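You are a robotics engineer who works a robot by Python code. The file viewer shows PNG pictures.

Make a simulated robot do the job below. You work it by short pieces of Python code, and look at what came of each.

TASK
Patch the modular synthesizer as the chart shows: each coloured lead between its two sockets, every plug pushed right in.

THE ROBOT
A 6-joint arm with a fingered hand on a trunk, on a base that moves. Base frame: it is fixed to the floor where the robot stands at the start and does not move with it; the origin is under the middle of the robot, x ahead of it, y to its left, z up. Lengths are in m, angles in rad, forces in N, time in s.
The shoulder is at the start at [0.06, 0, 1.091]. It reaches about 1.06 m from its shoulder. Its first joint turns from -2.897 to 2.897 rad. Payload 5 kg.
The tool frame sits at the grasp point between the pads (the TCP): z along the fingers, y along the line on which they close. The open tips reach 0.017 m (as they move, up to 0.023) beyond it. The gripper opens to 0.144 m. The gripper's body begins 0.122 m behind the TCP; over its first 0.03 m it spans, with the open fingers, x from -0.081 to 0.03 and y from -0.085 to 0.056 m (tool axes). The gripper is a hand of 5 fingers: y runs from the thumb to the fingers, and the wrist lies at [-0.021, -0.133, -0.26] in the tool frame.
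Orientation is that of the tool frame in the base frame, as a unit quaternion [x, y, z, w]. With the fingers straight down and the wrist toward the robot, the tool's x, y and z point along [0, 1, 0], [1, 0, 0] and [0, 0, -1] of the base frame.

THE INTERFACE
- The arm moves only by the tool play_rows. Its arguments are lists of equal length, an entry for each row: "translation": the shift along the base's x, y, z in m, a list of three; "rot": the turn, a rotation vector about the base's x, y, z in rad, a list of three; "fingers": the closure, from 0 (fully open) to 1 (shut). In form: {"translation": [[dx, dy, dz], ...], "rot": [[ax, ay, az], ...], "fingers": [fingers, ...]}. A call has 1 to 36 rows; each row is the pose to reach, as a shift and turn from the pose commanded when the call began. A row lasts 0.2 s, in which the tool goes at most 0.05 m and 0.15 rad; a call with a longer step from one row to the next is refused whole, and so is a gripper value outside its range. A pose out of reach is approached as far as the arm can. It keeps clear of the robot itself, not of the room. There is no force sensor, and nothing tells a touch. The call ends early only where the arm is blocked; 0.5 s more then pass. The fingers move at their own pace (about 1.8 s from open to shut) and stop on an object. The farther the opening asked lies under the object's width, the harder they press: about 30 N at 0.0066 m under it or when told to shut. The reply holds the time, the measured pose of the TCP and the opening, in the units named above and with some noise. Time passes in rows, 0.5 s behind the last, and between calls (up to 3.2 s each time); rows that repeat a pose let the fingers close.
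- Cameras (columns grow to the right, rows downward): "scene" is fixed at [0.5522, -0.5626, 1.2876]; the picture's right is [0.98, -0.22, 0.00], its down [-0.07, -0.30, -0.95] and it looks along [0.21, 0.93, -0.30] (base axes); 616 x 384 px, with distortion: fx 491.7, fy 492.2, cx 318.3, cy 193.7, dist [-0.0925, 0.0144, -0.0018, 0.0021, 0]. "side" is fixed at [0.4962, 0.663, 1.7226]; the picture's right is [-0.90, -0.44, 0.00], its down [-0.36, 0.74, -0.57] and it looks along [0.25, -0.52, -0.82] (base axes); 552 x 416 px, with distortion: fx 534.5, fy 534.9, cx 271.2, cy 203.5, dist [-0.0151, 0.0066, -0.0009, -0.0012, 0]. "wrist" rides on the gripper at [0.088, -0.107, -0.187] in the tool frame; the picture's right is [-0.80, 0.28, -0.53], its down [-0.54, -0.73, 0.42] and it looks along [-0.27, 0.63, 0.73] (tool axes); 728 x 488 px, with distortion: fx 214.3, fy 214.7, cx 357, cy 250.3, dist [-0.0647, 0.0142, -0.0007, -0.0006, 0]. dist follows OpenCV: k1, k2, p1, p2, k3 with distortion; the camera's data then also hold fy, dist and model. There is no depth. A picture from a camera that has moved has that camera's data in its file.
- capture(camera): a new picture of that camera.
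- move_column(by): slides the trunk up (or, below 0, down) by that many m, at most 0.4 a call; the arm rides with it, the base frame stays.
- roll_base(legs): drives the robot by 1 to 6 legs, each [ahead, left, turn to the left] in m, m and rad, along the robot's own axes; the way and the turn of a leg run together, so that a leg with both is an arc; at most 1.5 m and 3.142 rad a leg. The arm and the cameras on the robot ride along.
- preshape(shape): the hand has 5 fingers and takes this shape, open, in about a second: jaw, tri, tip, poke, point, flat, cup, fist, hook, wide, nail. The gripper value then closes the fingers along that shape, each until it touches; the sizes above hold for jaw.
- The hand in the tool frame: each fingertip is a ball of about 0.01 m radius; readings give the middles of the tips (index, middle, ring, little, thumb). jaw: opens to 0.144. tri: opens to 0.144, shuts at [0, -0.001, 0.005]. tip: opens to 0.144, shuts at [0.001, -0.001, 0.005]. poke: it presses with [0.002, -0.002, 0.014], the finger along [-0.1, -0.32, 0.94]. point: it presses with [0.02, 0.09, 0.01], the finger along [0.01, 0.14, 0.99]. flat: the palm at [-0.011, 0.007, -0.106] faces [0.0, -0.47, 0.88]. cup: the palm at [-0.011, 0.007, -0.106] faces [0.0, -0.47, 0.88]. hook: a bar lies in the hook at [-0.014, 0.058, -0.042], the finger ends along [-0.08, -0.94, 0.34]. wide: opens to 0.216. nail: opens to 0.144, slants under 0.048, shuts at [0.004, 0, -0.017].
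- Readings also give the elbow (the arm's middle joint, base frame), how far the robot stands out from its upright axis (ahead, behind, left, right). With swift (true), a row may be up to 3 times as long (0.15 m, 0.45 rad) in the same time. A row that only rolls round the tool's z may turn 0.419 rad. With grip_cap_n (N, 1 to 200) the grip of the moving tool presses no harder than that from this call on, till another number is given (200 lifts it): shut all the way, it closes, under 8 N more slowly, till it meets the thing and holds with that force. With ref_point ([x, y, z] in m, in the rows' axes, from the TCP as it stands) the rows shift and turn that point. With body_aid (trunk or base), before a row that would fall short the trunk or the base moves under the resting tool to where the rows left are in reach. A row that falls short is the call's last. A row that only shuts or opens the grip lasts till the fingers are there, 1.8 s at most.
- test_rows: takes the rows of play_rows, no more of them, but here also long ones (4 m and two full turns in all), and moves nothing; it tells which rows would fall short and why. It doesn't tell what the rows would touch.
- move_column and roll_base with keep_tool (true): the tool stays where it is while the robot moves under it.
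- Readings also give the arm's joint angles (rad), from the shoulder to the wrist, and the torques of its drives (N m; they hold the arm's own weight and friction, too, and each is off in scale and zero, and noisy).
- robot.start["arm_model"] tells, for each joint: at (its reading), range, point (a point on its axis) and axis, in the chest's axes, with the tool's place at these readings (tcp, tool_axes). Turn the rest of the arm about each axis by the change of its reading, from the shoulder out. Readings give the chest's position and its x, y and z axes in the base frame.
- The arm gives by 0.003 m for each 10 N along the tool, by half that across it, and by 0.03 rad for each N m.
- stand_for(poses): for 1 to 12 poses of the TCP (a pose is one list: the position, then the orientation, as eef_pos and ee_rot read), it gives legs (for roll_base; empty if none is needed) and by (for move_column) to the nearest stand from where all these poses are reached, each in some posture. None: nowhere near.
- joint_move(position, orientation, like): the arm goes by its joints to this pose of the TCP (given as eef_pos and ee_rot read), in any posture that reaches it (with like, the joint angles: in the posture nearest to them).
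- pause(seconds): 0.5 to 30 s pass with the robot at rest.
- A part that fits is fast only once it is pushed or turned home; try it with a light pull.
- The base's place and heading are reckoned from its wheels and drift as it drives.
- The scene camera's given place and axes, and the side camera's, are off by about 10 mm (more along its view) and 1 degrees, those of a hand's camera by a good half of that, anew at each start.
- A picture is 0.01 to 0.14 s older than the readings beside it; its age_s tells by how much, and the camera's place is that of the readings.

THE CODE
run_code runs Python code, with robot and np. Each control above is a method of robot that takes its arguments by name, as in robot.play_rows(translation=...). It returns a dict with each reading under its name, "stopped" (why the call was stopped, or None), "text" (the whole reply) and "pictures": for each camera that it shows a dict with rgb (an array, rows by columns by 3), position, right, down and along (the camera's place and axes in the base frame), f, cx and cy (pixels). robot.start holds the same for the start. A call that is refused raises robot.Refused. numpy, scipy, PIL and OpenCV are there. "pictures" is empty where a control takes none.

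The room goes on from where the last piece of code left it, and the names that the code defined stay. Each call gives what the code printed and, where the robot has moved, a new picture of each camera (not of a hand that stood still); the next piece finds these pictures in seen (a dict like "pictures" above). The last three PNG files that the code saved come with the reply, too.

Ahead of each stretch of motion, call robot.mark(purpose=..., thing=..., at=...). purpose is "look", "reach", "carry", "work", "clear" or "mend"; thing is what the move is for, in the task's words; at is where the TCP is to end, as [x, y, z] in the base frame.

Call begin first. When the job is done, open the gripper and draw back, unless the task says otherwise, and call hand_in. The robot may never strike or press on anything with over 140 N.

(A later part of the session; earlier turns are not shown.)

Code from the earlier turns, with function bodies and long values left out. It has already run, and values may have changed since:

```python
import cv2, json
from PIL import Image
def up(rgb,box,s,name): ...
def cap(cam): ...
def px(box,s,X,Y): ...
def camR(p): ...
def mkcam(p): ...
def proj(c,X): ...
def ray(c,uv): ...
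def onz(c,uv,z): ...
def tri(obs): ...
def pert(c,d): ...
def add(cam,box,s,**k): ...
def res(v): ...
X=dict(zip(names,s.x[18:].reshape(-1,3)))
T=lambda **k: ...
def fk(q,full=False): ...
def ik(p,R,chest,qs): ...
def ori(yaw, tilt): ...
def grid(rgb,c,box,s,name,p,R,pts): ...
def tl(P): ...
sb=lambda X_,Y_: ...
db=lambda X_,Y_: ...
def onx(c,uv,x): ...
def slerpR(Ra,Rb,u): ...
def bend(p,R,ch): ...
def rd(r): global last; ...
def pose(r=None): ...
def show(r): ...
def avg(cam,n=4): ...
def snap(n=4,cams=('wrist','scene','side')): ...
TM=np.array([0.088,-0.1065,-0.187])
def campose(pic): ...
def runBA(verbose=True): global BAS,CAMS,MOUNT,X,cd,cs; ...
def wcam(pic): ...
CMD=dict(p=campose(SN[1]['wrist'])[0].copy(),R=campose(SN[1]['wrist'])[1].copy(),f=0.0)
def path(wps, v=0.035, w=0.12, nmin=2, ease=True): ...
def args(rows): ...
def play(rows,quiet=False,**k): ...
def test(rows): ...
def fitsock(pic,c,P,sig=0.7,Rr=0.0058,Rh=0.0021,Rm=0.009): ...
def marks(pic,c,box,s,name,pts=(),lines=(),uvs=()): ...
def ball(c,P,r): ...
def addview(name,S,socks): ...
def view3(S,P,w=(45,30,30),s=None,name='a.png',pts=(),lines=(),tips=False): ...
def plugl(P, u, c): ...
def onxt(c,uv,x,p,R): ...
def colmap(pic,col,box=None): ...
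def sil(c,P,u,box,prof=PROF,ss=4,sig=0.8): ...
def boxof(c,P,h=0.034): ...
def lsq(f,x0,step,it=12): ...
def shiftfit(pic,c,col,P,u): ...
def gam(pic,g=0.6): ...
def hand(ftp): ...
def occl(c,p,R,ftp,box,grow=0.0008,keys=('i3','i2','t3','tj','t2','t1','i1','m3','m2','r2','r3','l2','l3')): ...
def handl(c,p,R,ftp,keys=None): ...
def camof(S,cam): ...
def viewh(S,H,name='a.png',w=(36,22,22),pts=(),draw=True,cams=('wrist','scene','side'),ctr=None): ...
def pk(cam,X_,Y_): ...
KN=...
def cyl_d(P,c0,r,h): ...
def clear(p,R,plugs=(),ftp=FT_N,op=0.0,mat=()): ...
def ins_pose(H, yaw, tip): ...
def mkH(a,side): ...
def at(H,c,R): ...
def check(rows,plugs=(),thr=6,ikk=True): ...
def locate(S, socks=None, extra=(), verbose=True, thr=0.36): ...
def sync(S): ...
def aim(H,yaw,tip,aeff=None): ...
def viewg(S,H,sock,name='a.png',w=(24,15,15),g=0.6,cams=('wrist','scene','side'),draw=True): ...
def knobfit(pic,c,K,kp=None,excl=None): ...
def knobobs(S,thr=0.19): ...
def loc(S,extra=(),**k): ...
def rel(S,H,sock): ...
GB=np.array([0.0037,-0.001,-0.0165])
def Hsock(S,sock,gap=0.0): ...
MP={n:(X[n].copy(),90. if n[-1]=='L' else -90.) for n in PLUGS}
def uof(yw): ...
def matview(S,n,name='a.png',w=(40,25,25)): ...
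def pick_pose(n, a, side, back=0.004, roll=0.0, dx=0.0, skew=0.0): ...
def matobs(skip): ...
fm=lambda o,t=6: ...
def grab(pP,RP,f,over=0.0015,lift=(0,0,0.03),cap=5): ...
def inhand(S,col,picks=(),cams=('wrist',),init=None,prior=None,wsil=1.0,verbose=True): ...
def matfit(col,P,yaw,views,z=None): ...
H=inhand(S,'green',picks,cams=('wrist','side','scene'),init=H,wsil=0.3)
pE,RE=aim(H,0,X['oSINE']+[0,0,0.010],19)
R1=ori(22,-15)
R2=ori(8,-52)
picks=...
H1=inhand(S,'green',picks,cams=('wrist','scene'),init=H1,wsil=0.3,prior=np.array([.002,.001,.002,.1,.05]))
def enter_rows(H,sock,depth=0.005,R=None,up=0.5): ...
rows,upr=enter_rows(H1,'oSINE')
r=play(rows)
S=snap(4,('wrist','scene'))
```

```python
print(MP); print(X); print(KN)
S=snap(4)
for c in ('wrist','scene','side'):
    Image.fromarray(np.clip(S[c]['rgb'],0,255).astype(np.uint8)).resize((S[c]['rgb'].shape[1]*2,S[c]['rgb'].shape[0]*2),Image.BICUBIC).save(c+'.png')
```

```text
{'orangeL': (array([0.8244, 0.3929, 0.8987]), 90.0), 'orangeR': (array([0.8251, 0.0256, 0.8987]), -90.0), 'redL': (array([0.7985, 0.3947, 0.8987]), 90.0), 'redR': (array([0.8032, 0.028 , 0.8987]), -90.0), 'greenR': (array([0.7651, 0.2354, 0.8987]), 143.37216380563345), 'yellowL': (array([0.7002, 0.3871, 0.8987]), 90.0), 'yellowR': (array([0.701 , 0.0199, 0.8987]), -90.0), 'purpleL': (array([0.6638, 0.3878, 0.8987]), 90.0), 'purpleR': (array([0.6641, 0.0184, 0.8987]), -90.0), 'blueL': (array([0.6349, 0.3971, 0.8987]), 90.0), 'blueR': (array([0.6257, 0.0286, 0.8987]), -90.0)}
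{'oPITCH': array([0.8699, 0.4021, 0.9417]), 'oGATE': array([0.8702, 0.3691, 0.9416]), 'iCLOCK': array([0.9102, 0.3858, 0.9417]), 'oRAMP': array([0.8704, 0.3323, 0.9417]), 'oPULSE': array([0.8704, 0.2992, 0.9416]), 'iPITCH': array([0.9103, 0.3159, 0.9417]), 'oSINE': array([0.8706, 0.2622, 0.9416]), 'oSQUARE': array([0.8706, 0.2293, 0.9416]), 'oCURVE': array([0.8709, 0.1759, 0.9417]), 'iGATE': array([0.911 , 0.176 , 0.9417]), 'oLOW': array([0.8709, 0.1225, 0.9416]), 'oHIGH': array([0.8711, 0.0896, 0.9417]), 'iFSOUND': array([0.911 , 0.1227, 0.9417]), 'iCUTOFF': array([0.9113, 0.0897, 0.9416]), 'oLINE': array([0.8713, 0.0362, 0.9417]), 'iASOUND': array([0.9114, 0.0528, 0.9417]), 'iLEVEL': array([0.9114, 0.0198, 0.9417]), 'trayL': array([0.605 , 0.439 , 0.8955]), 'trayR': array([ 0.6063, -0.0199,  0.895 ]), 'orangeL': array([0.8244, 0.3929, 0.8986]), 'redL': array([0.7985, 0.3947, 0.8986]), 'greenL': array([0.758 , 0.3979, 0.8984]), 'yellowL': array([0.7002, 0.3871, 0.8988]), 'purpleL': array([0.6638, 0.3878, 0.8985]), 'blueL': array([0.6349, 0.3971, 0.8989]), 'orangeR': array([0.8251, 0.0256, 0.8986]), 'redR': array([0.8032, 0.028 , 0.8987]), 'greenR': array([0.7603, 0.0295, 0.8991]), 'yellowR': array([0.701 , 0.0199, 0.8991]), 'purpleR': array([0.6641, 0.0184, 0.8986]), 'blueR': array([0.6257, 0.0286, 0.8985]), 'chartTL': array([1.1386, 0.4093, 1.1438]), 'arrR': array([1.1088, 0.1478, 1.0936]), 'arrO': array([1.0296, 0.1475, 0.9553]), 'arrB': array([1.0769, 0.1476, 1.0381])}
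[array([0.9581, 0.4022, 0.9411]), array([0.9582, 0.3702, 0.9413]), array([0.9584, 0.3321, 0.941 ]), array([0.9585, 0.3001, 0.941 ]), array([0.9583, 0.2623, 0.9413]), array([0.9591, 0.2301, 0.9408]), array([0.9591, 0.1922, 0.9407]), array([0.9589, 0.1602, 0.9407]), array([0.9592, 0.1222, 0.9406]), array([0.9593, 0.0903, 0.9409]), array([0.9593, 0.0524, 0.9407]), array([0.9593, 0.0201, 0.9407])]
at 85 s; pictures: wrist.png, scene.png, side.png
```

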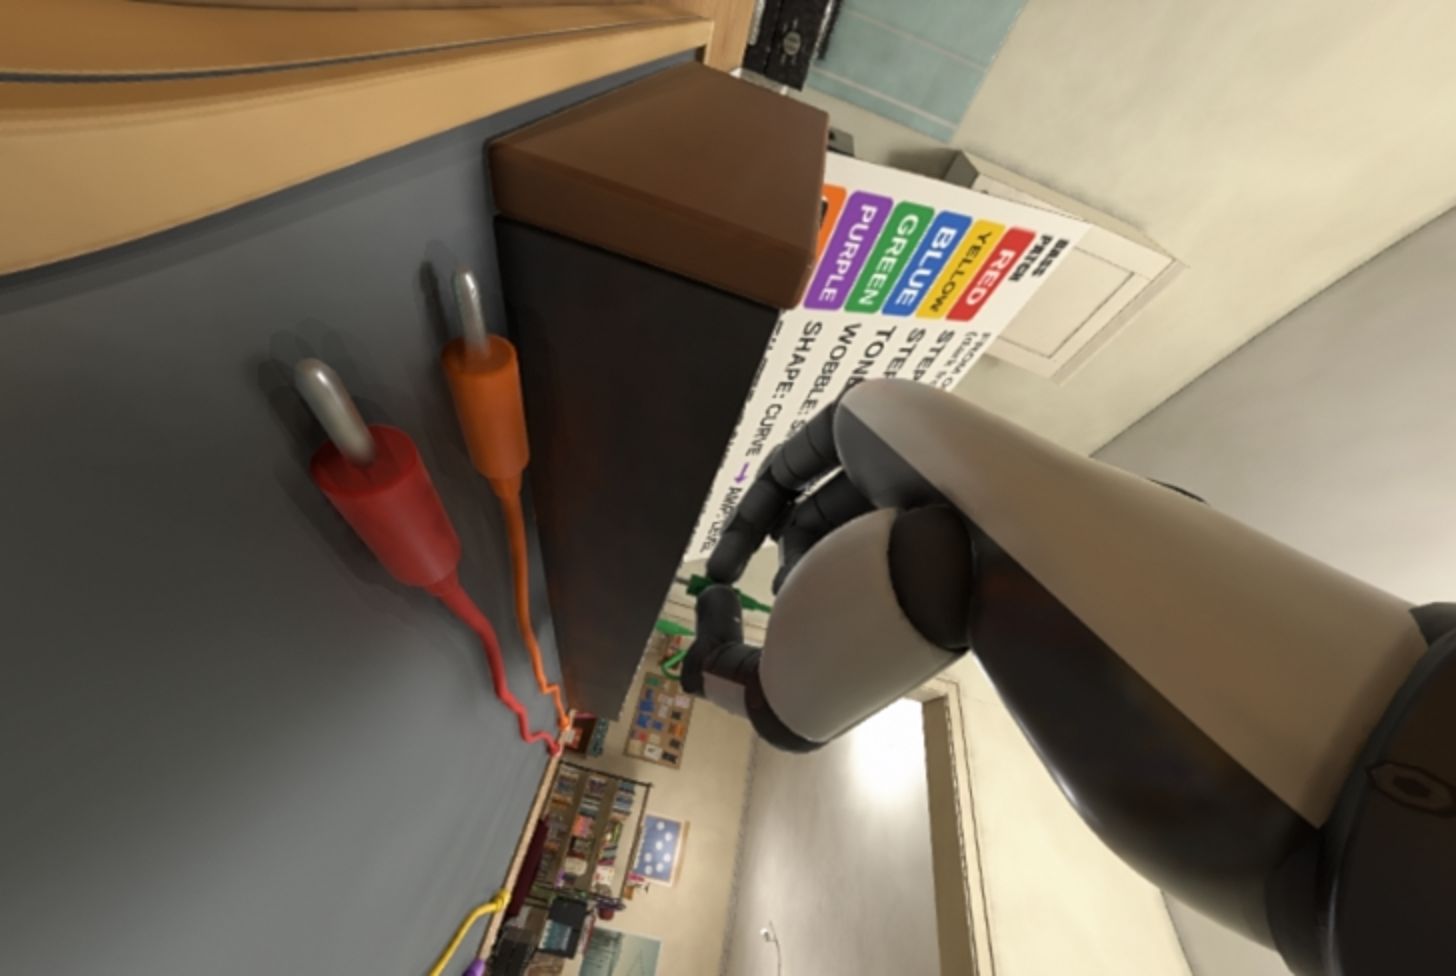

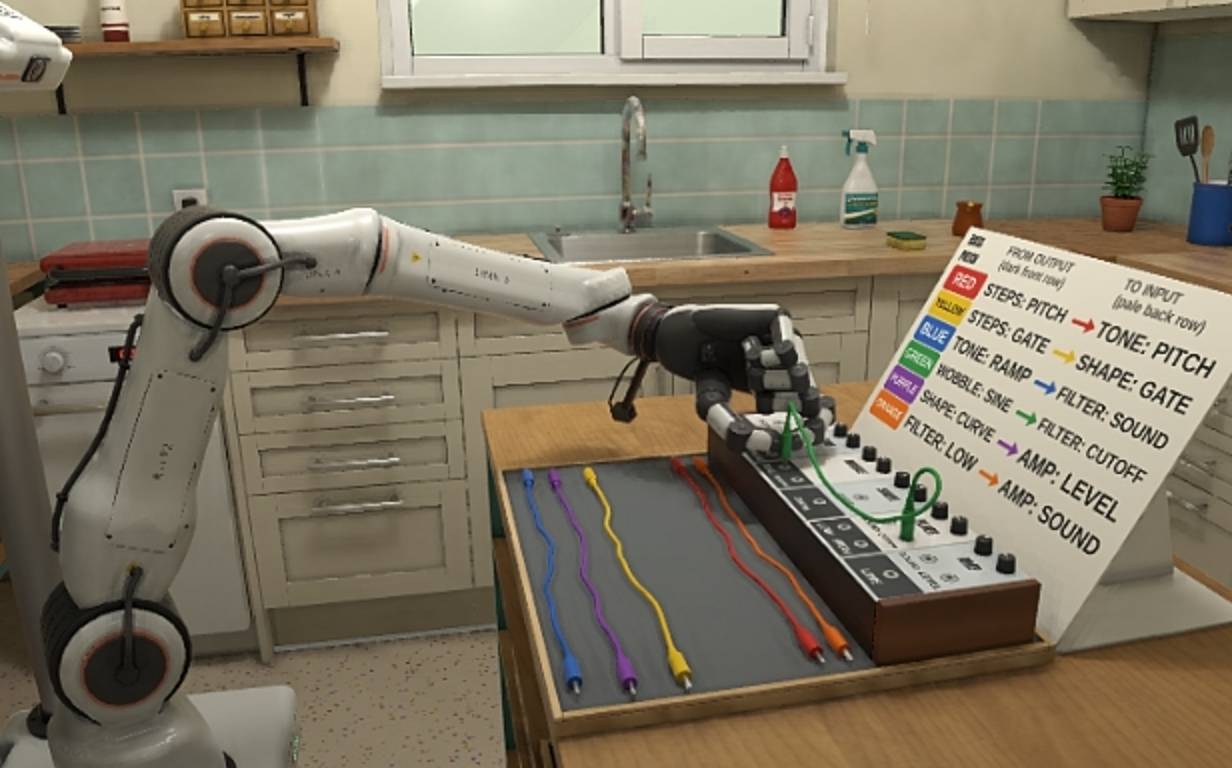

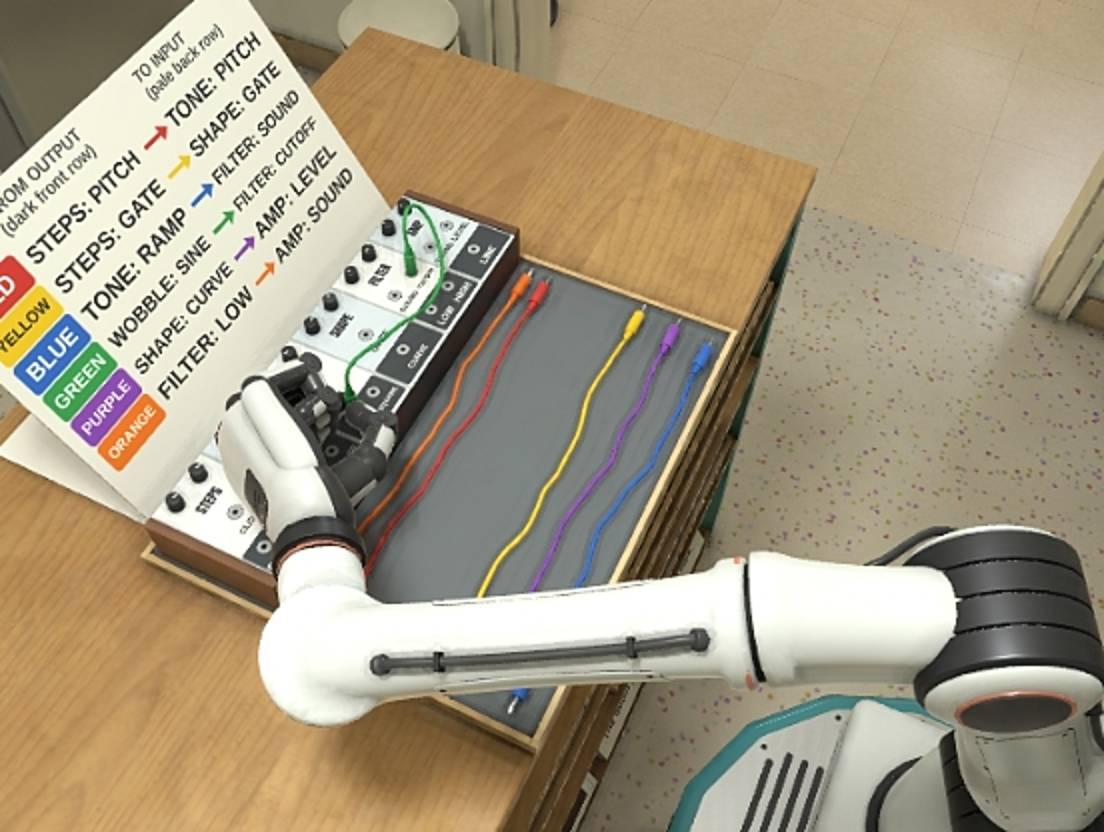

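```python
MP.pop('greenR',None)
R=CMD['R'].copy()
tgt=upr-[0,0,0.019]
print('cam now',S['wrist']['position'], 'at tgt', tgt+R@TM)
print(fm(clear(upr-[0,0,0.014],R,mat=matobs('')),15))
robot.mark(purpose='work',thing='green plug into WOBBLE: SINE',at=(upr-[0,0,0.014]).tolist())
p0=CMD['p'].copy()
rows=[(p0+(upr-p0)*[.6,.6,0],R,1),(upr-[0,0,0.007],R,1),(upr-[0,0,0.011],R,1),(upr-[0,0,0.015],R,1),(upr-[0,0,0.018],R,1),(upr-[0,0,0.0195],R,1)]
r=play(rows,grip_cap_n=26); print(r['joint torques'])
S=snap(4)
print('hand - seated',((campose(S['wrist'])[0]-(upr-[0,0,0.014]))*1e3).round(1))
viewg(S,Hsock(S,'oSINE'),'oSINE')
```

```text
cam now [0.7678 0.4567 0.9339] at tgt [0.7679 0.4576 0.9184]
{'mat': (8.1, 'cam'), 'case': (5.0, 't3')}
t 87.0 rows 6 pos [0.8718 0.2546 0.9551] err mm [0.  2.5 5.3] rot err [ 0.003 -0.005 -0.001] open 0.0001 idx [ 0.0042  0.0107 -0.0163] thumb [ 0.0021 -0.013  -0.0165] q [-0.403, 0.288, 0.0, 1.623, -1.888, 1.473, 0.145] chest [0.1764, 0.2802, 0.8203]
[2.11, -21.59, -0.45, -12.27, -0.64, 0.9, 0.57]
hand - seated [-1.1  2.8 -0.1]
at 88 s; pictures: scene, wrist, side, a.png
```

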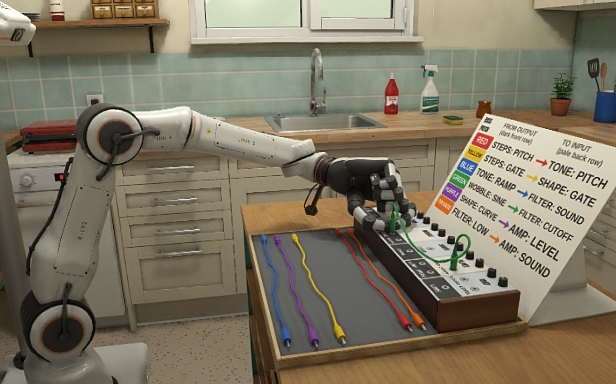

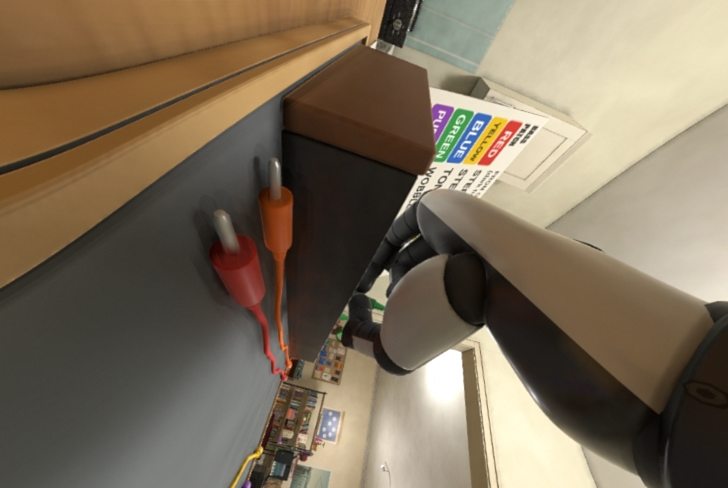

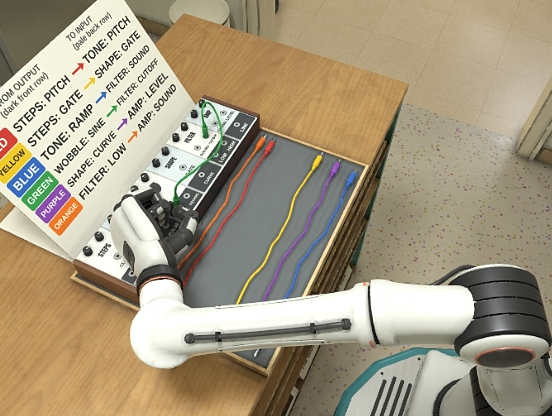

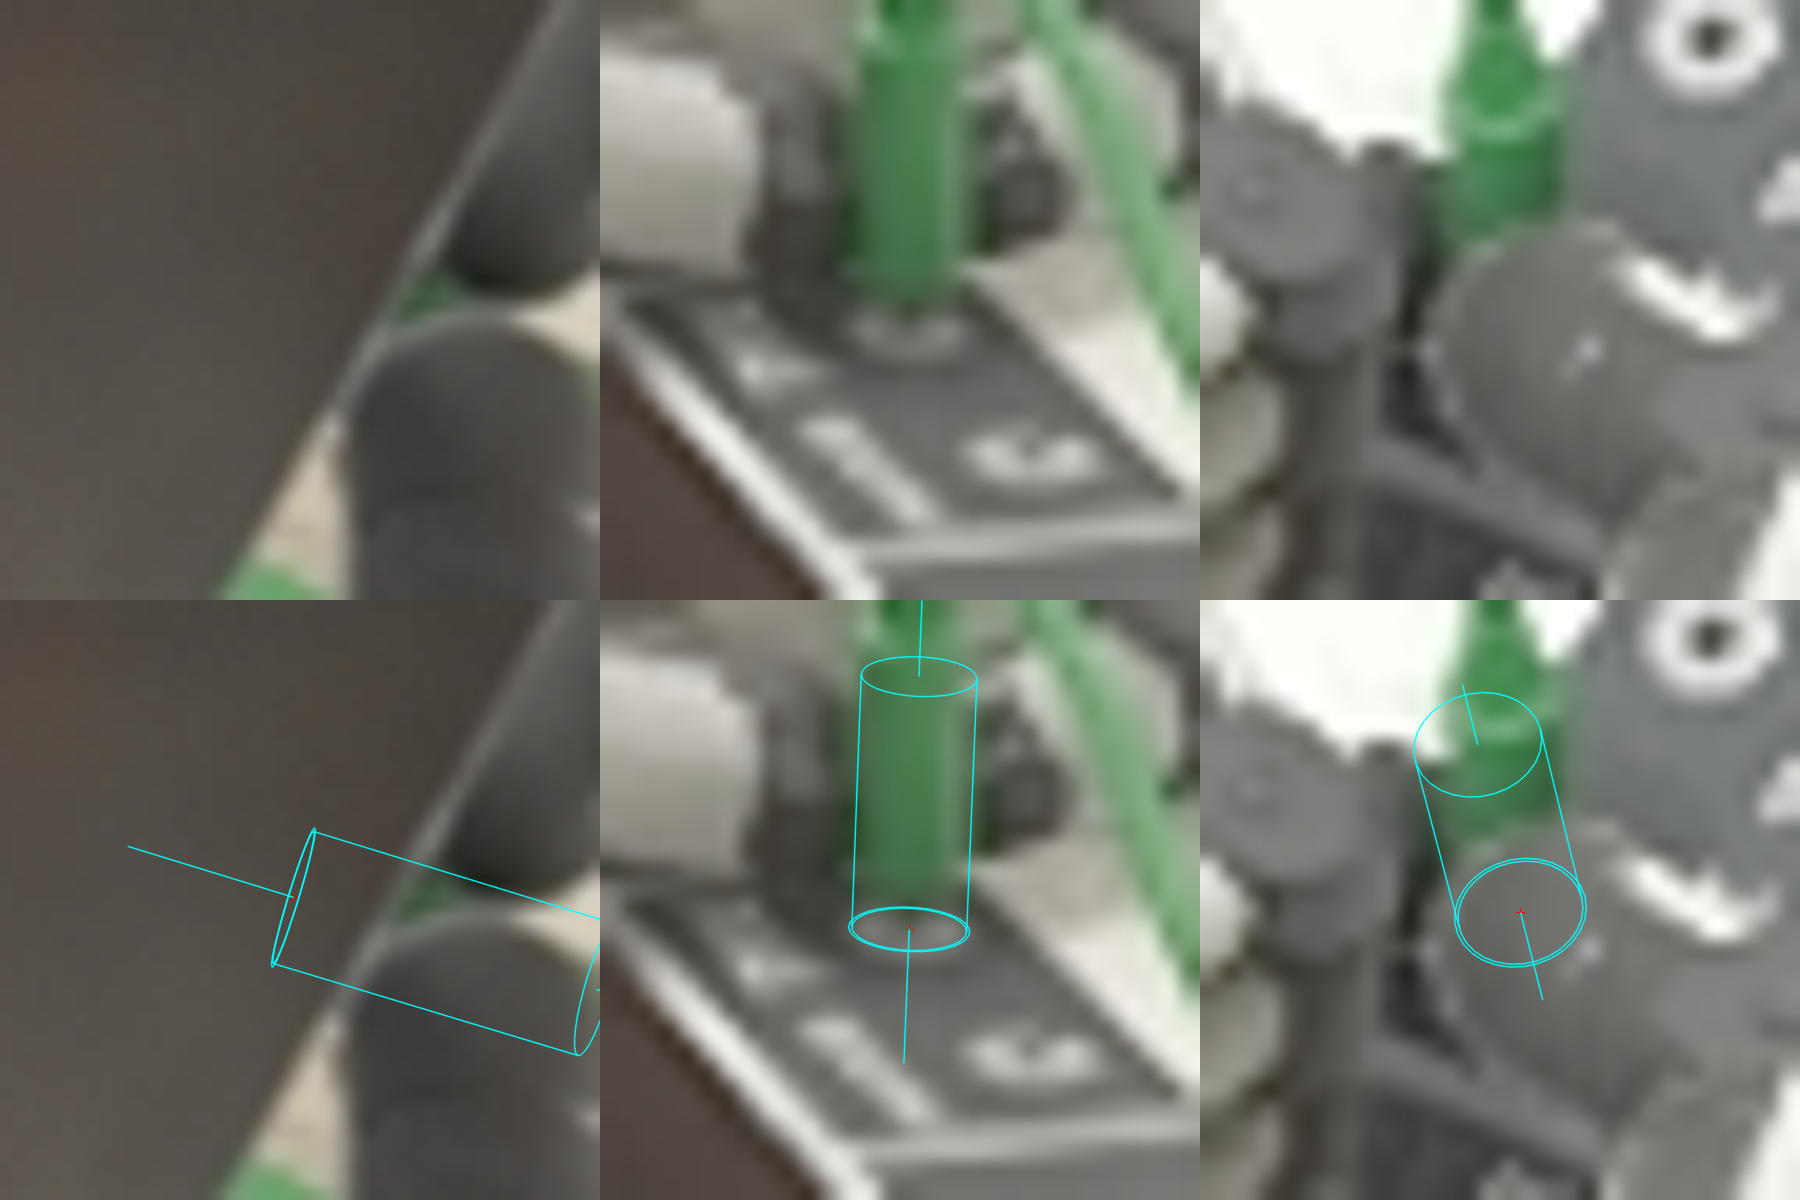

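```python
p0=CMD['p'].copy()
rows=[(p0+[0,0.002,-0.001],R,1),(p0+[0,0.002,-0.003],R,1),(p0+[0,0.002,-0.005],R,1)]
r=play(rows,grip_cap_n=30); print(r['joint torques'])
S=snap(6)
print('hand - seated',((campose(S['wrist'])[0]-(upr-[0,0,0.014]))*1e3).round(1))
viewg(S,Hsock(S,'oSINE'),'oSINE')
```

```text
t 88.5 rows 3 pos [0.8719 0.2554 0.9514] err mm [0.1 1.3 6.6] rot err [ 0.003 -0.007 -0.003] open 0.0001 idx [ 0.0048  0.0112 -0.0148] thumb [ 0.0021 -0.012  -0.0174] q [-0.407, 0.293, 0.0, 1.628, -1.892, 1.477, 0.155] chest [0.1762, 0.28, 0.8204]
[0.98, -20.27, -0.33, -11.63, -0.01, 0.77, 0.78]
hand - seated [-1.   4.4 -4.3]
at 88 s; pictures: scene, wrist, side, a.png
```

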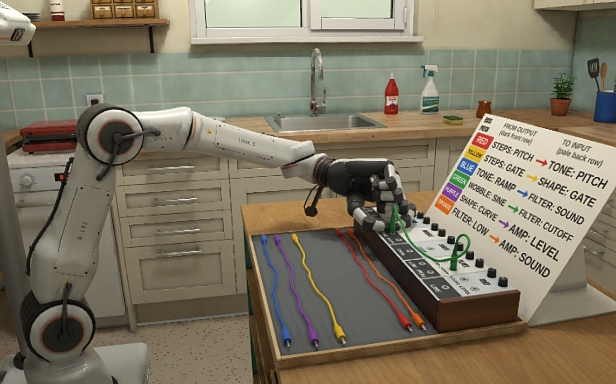

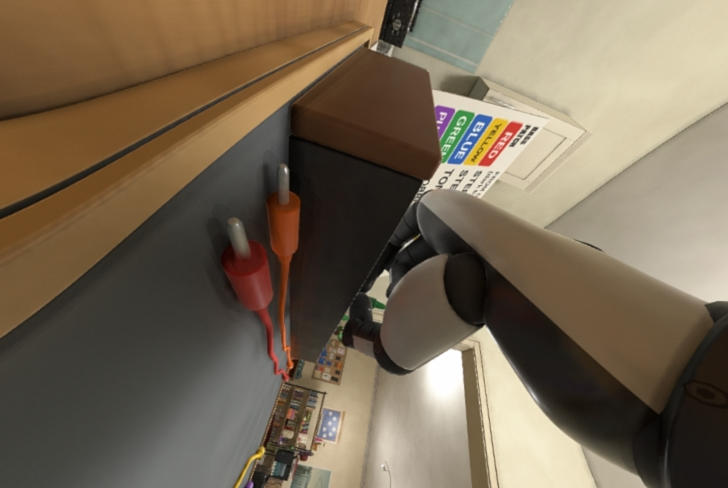

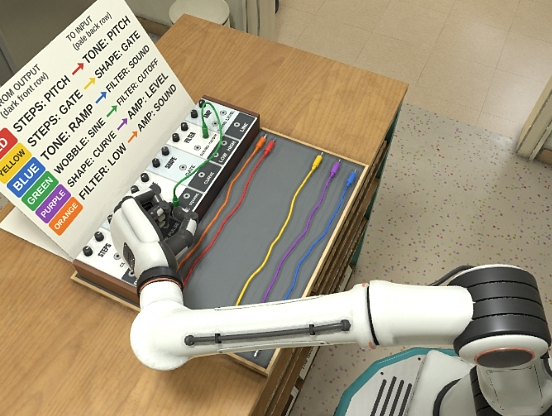

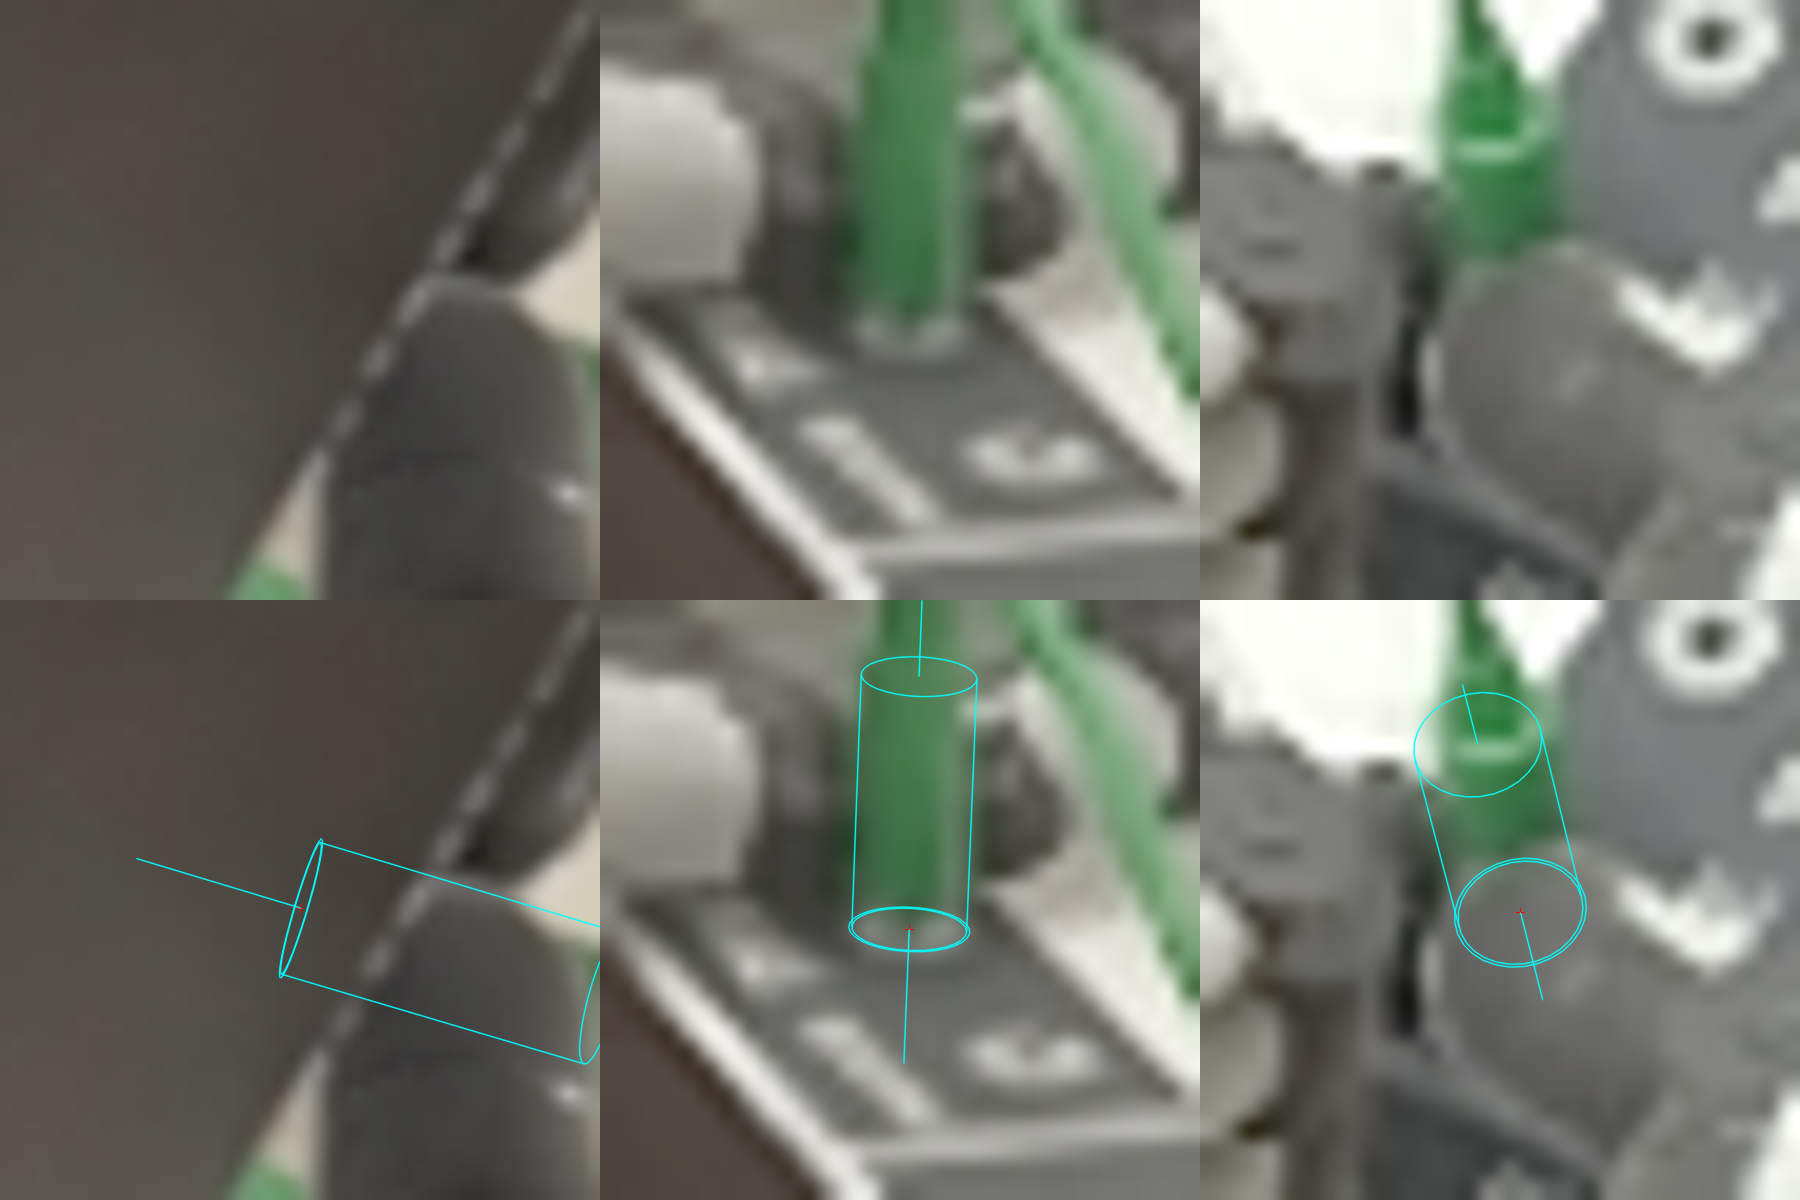

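```python
S=snap(10,cams=('wrist','scene','side'))
def seatview(S,socks,name='a.png',cams=('scene','side'),h=14,g=0.7):
    rows=[]
    for cam in cams:
        c=camof(S,cam); ims=[]
        for n in socks:
            q=np.round(proj(c,X[n]+[0,0,0.014])).astype(int); b=(q[0]-h,q[1]-h-2,q[0]+h,q[1]+h+2); pic=dict(rgb=gam(S[cam],g)); s=min(16,1800/len(socks)/(2*h))
            im=marks(pic,c,b,s,None)
            f=lambda P:(proj(c,P)+0.5-np.array(b[:2]))*s
            v=X[n]-c['t']; v[2]=0; v/=np.linalg.norm(v)
            for zz in (0,0.026):
                u=f(X[n]-v*0.0055+[0,0,zz]); 
                for sg in(-1,1): cv2.line(im,(int(u[0]+sg*s*4.5),int(u[1])),(int(u[0]+sg*s*7),int(u[1])),(255,0,0),1)
            ims.append(im)
        rows.append(np.concatenate(ims,1))
    Image.fromarray(np.concatenate(rows,0)).save(name)
seatview(S,['oSINE','iCUTOFF','oSQUARE','oCURVE'])
```

```text
at 88 s; pictures: a.png
```

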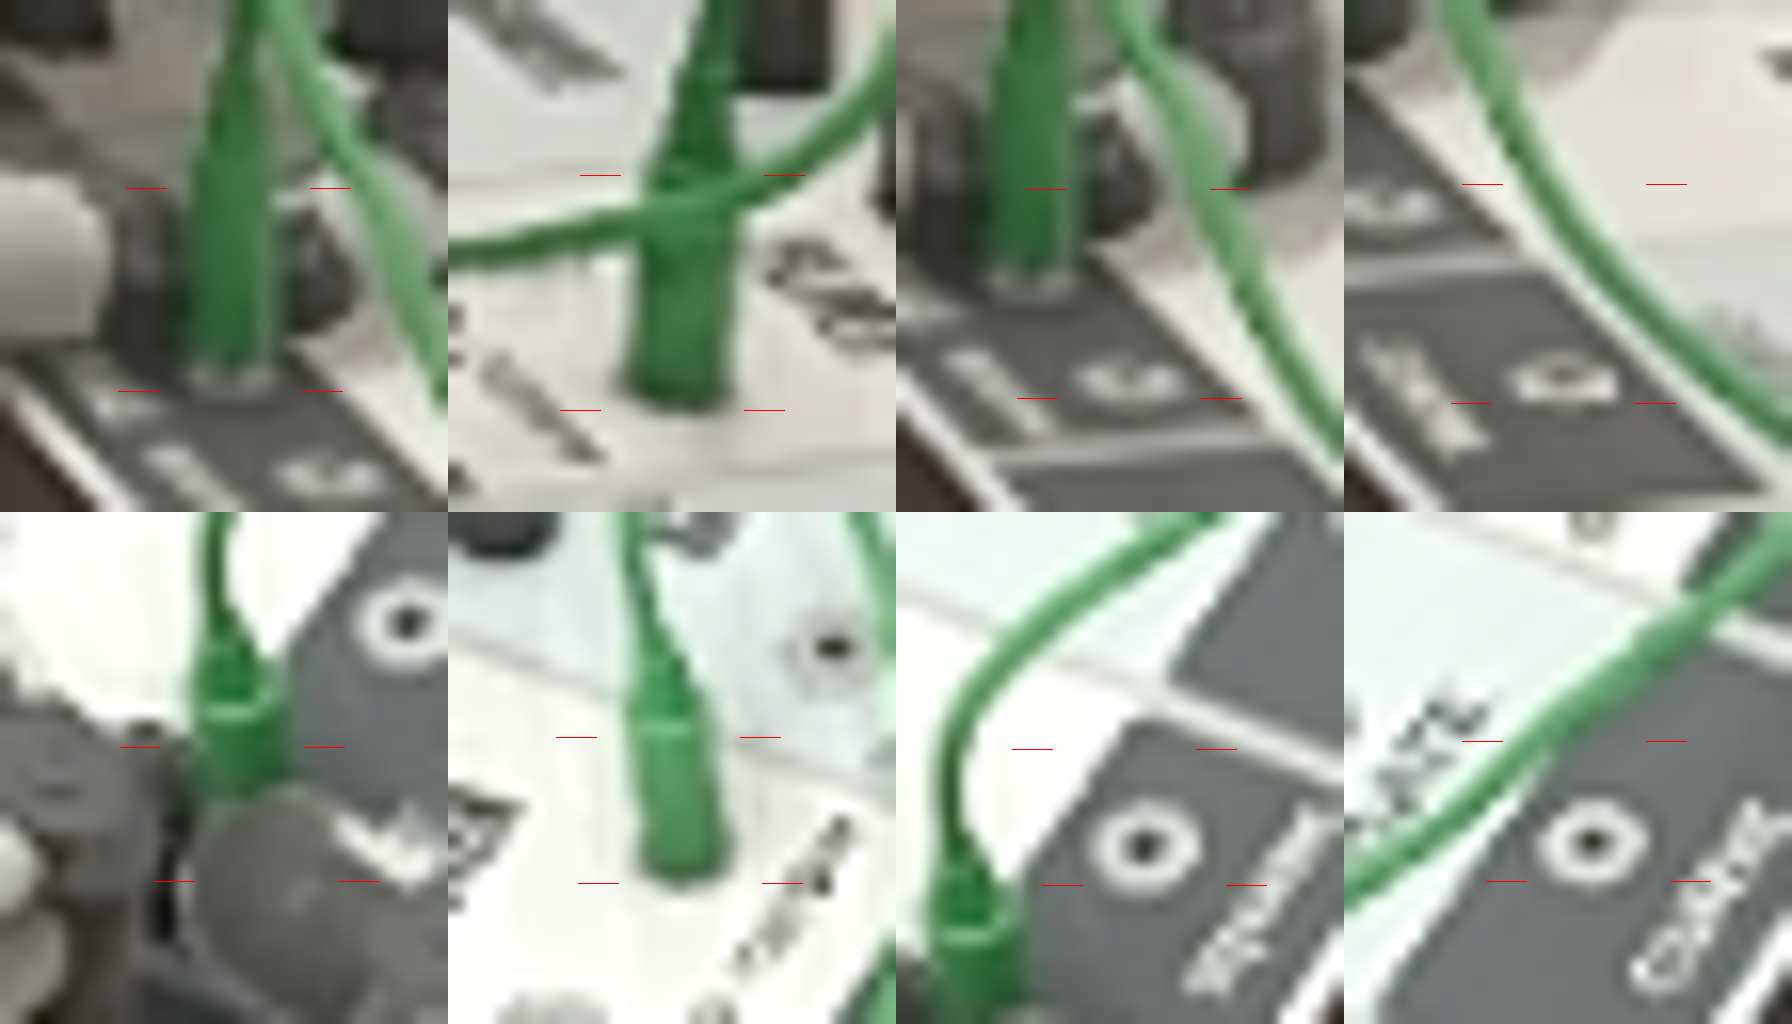

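```python
def home_rows(sock,R,gap,hgt=0.023,fo=0.885,fwd=0.0):
    z=R[:,2].copy(); z[2]=0; z/=np.linalg.norm(z)
    return X[sock]+[0,0,gap+hgt]-R@GB+z*fwd
pn,_=campose(S['wrist'])
pG=home_rows('oSINE',R,0.0027)
print('now',pn,'pG',pG,((pG-pn)*1e3).round(1))
robot.mark(purpose='work',thing='green plug into WOBBLE: SINE',at=(pG-[0,0,0.003]).tolist())
rows=[(pn+[0,0,0.0005],R,0.94),(pn+[0,0,0.003],R,0.885),(pn*.5+pG*.5+[0,0.002,0.002],R,0.885),(pG,R,0.885)]
r=play(rows); print(r['joint torques'])
r=play([(pG,R,1.0)],grip_cap_n=25); print(r['joint torques'])
S=snap(4)
viewg(S,Hsock(S,'oSINE'),'oSINE')
```

```text
now [0.8707 0.2564 0.951 ] pG [0.8718 0.2454 0.9656] [  1.  -11.1  14.5]
t 89.8 rows 4 pos [0.8726 0.2455 0.9667] err mm [0.8 0.1 1.1] rot err [ 0.005 -0.001 -0.002] open 0.0163 idx [ 0.0039  0.0203 -0.0157] thumb [ 0.0031 -0.0188 -0.0182] q [-0.389, 0.274, 0.0, 1.611, -1.874, 1.463, 0.117] chest [0.1766, 0.2799, 0.8203]
[0.59, -27.27, -0.29, -17.43, -3.29, -0.49, 0.45]
t 91.1 rows 1 pos [0.8722 0.2452 0.9681] err mm [ 0.4 -0.2  2.5] rot err [ 0.003 -0.003 -0.002] open 0.0055 idx [ 0.0071  0.0122 -0.016 ] thumb [ 0.004  -0.0129 -0.0185] q [-0.389, 0.274, 0.0, 1.613, -1.878, 1.463, 0.12] chest [0.1767, 0.2798, 0.8204]
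[-0.29, -25.26, -0.63, -16.64, -2.56, -0.11, 0.4]
at 91 s; pictures: scene, wrist, side, a.png
```

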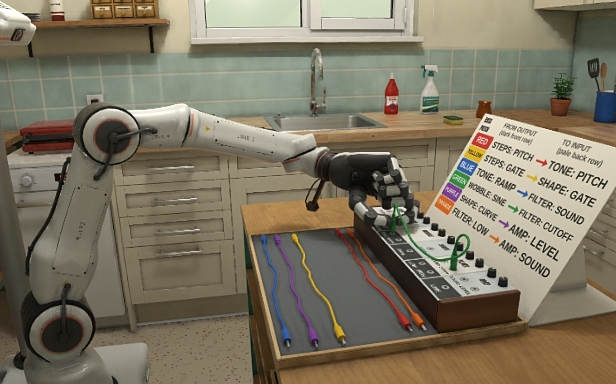

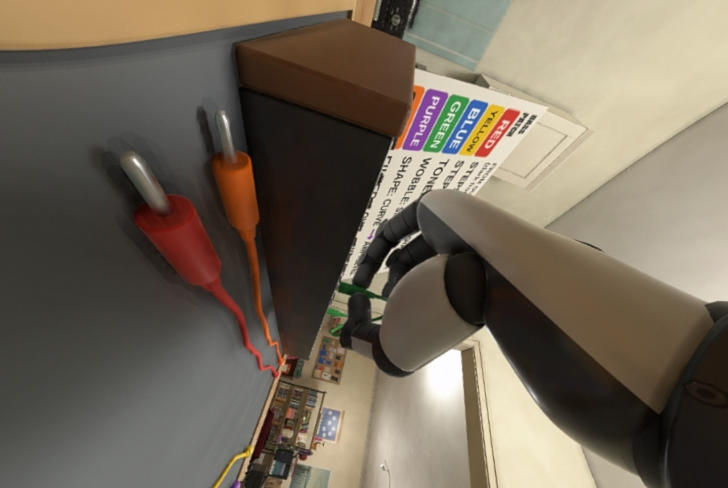

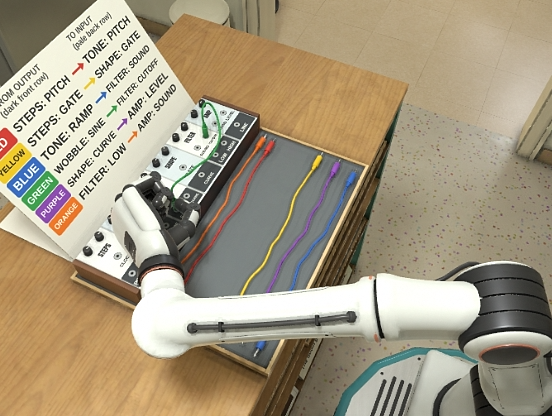

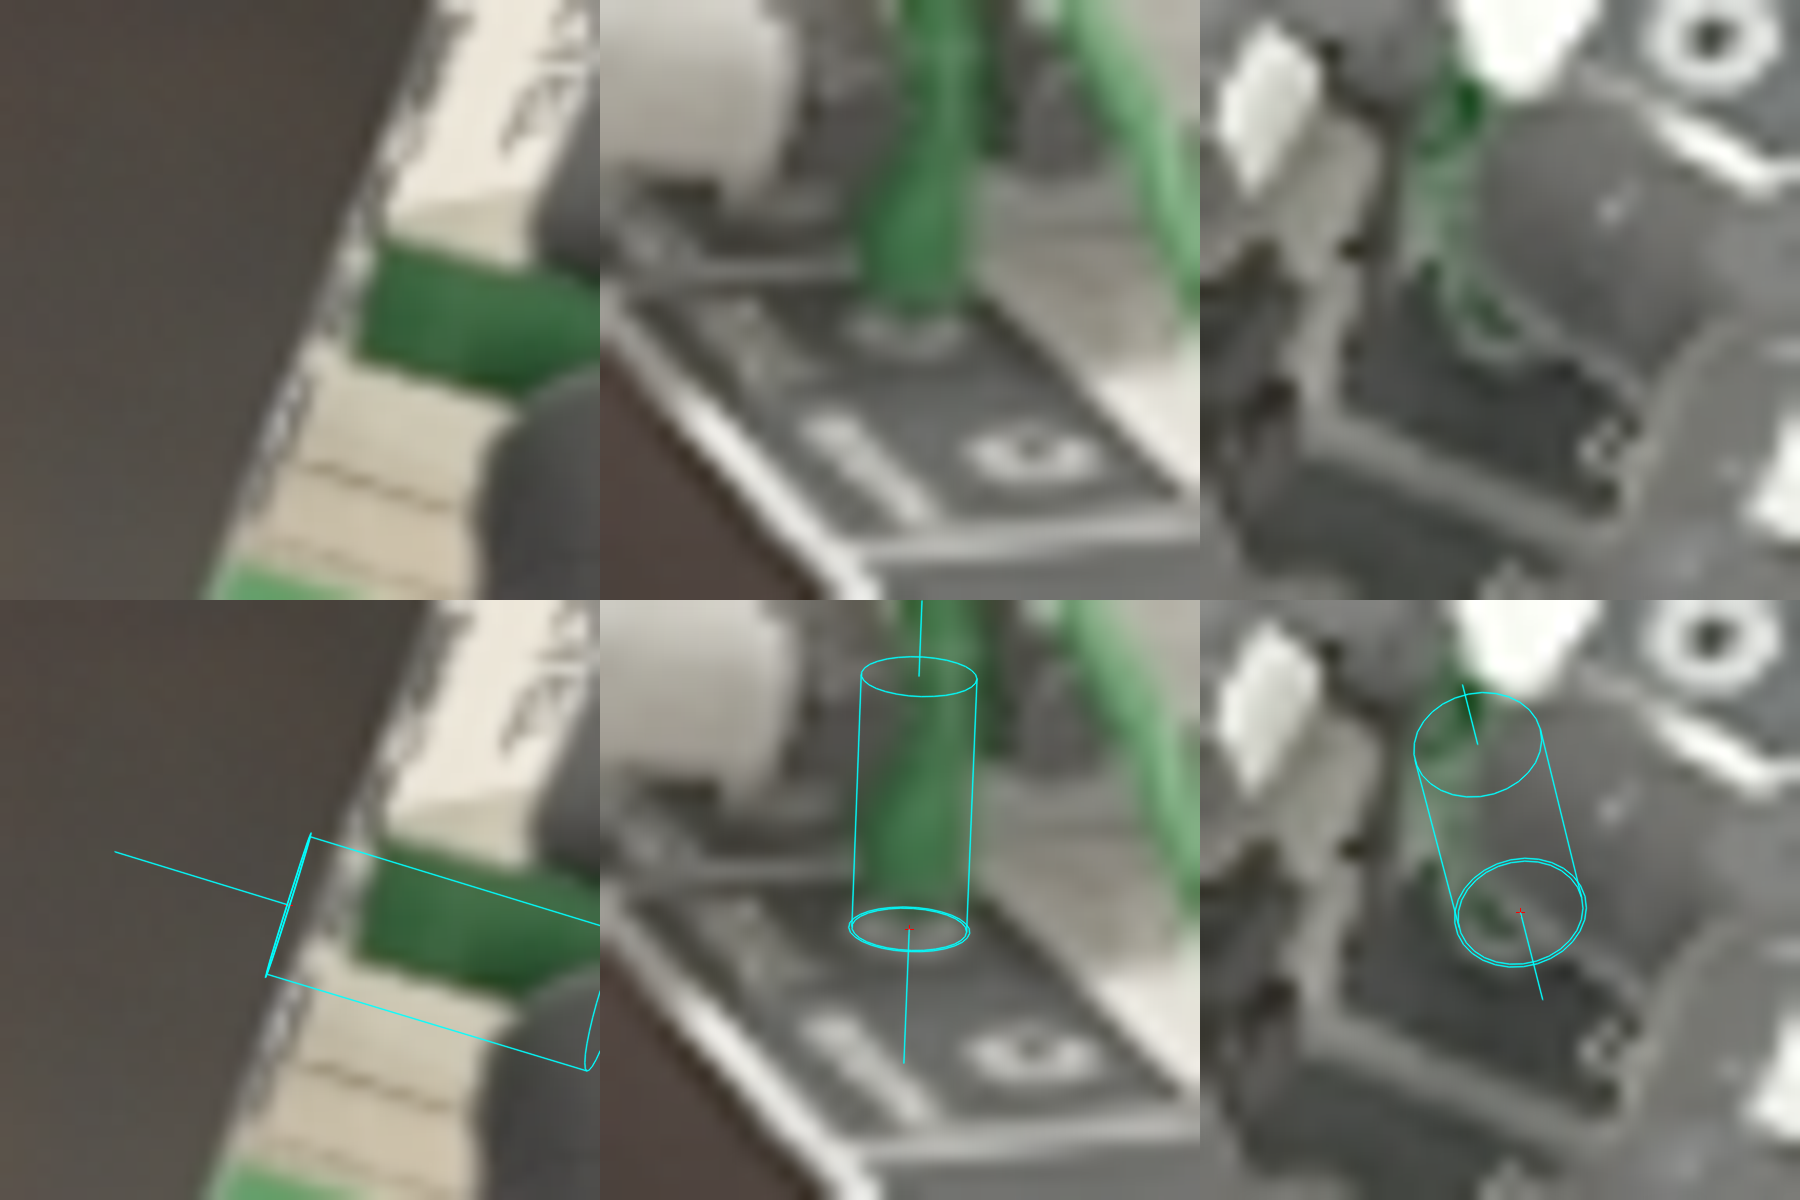

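```python
rows=[(pG-[0,0,d],R,1.0) for d in (0.003,0.007,0.010,0.0125)]
r=play(rows); print(r['joint torques'])
S=snap(6)
viewg(S,Hsock(S,'oSINE'),'oSINE'); seatview(S,['oSINE','iCUTOFF'],'b.png')
```

```text
t 92.2 rows 4 pos [0.8718 0.2453 0.9609] err mm [ 0.  -0.1  7.8] rot err [ 0.005 -0.011 -0.002] open 0.0061 idx [ 0.0071  0.0122 -0.016 ] thumb [ 0.0015 -0.0133 -0.0194] q [-0.389, 0.278, 0.0, 1.625, -1.883, 1.457, 0.147] chest [0.1761, 0.2798, 0.8205]
[-0.75, -18.78, -0.3, -10.35, 0.55, 0.14, 0.79]
at 92 s; pictures: scene, wrist, side, a.png, b.png
```

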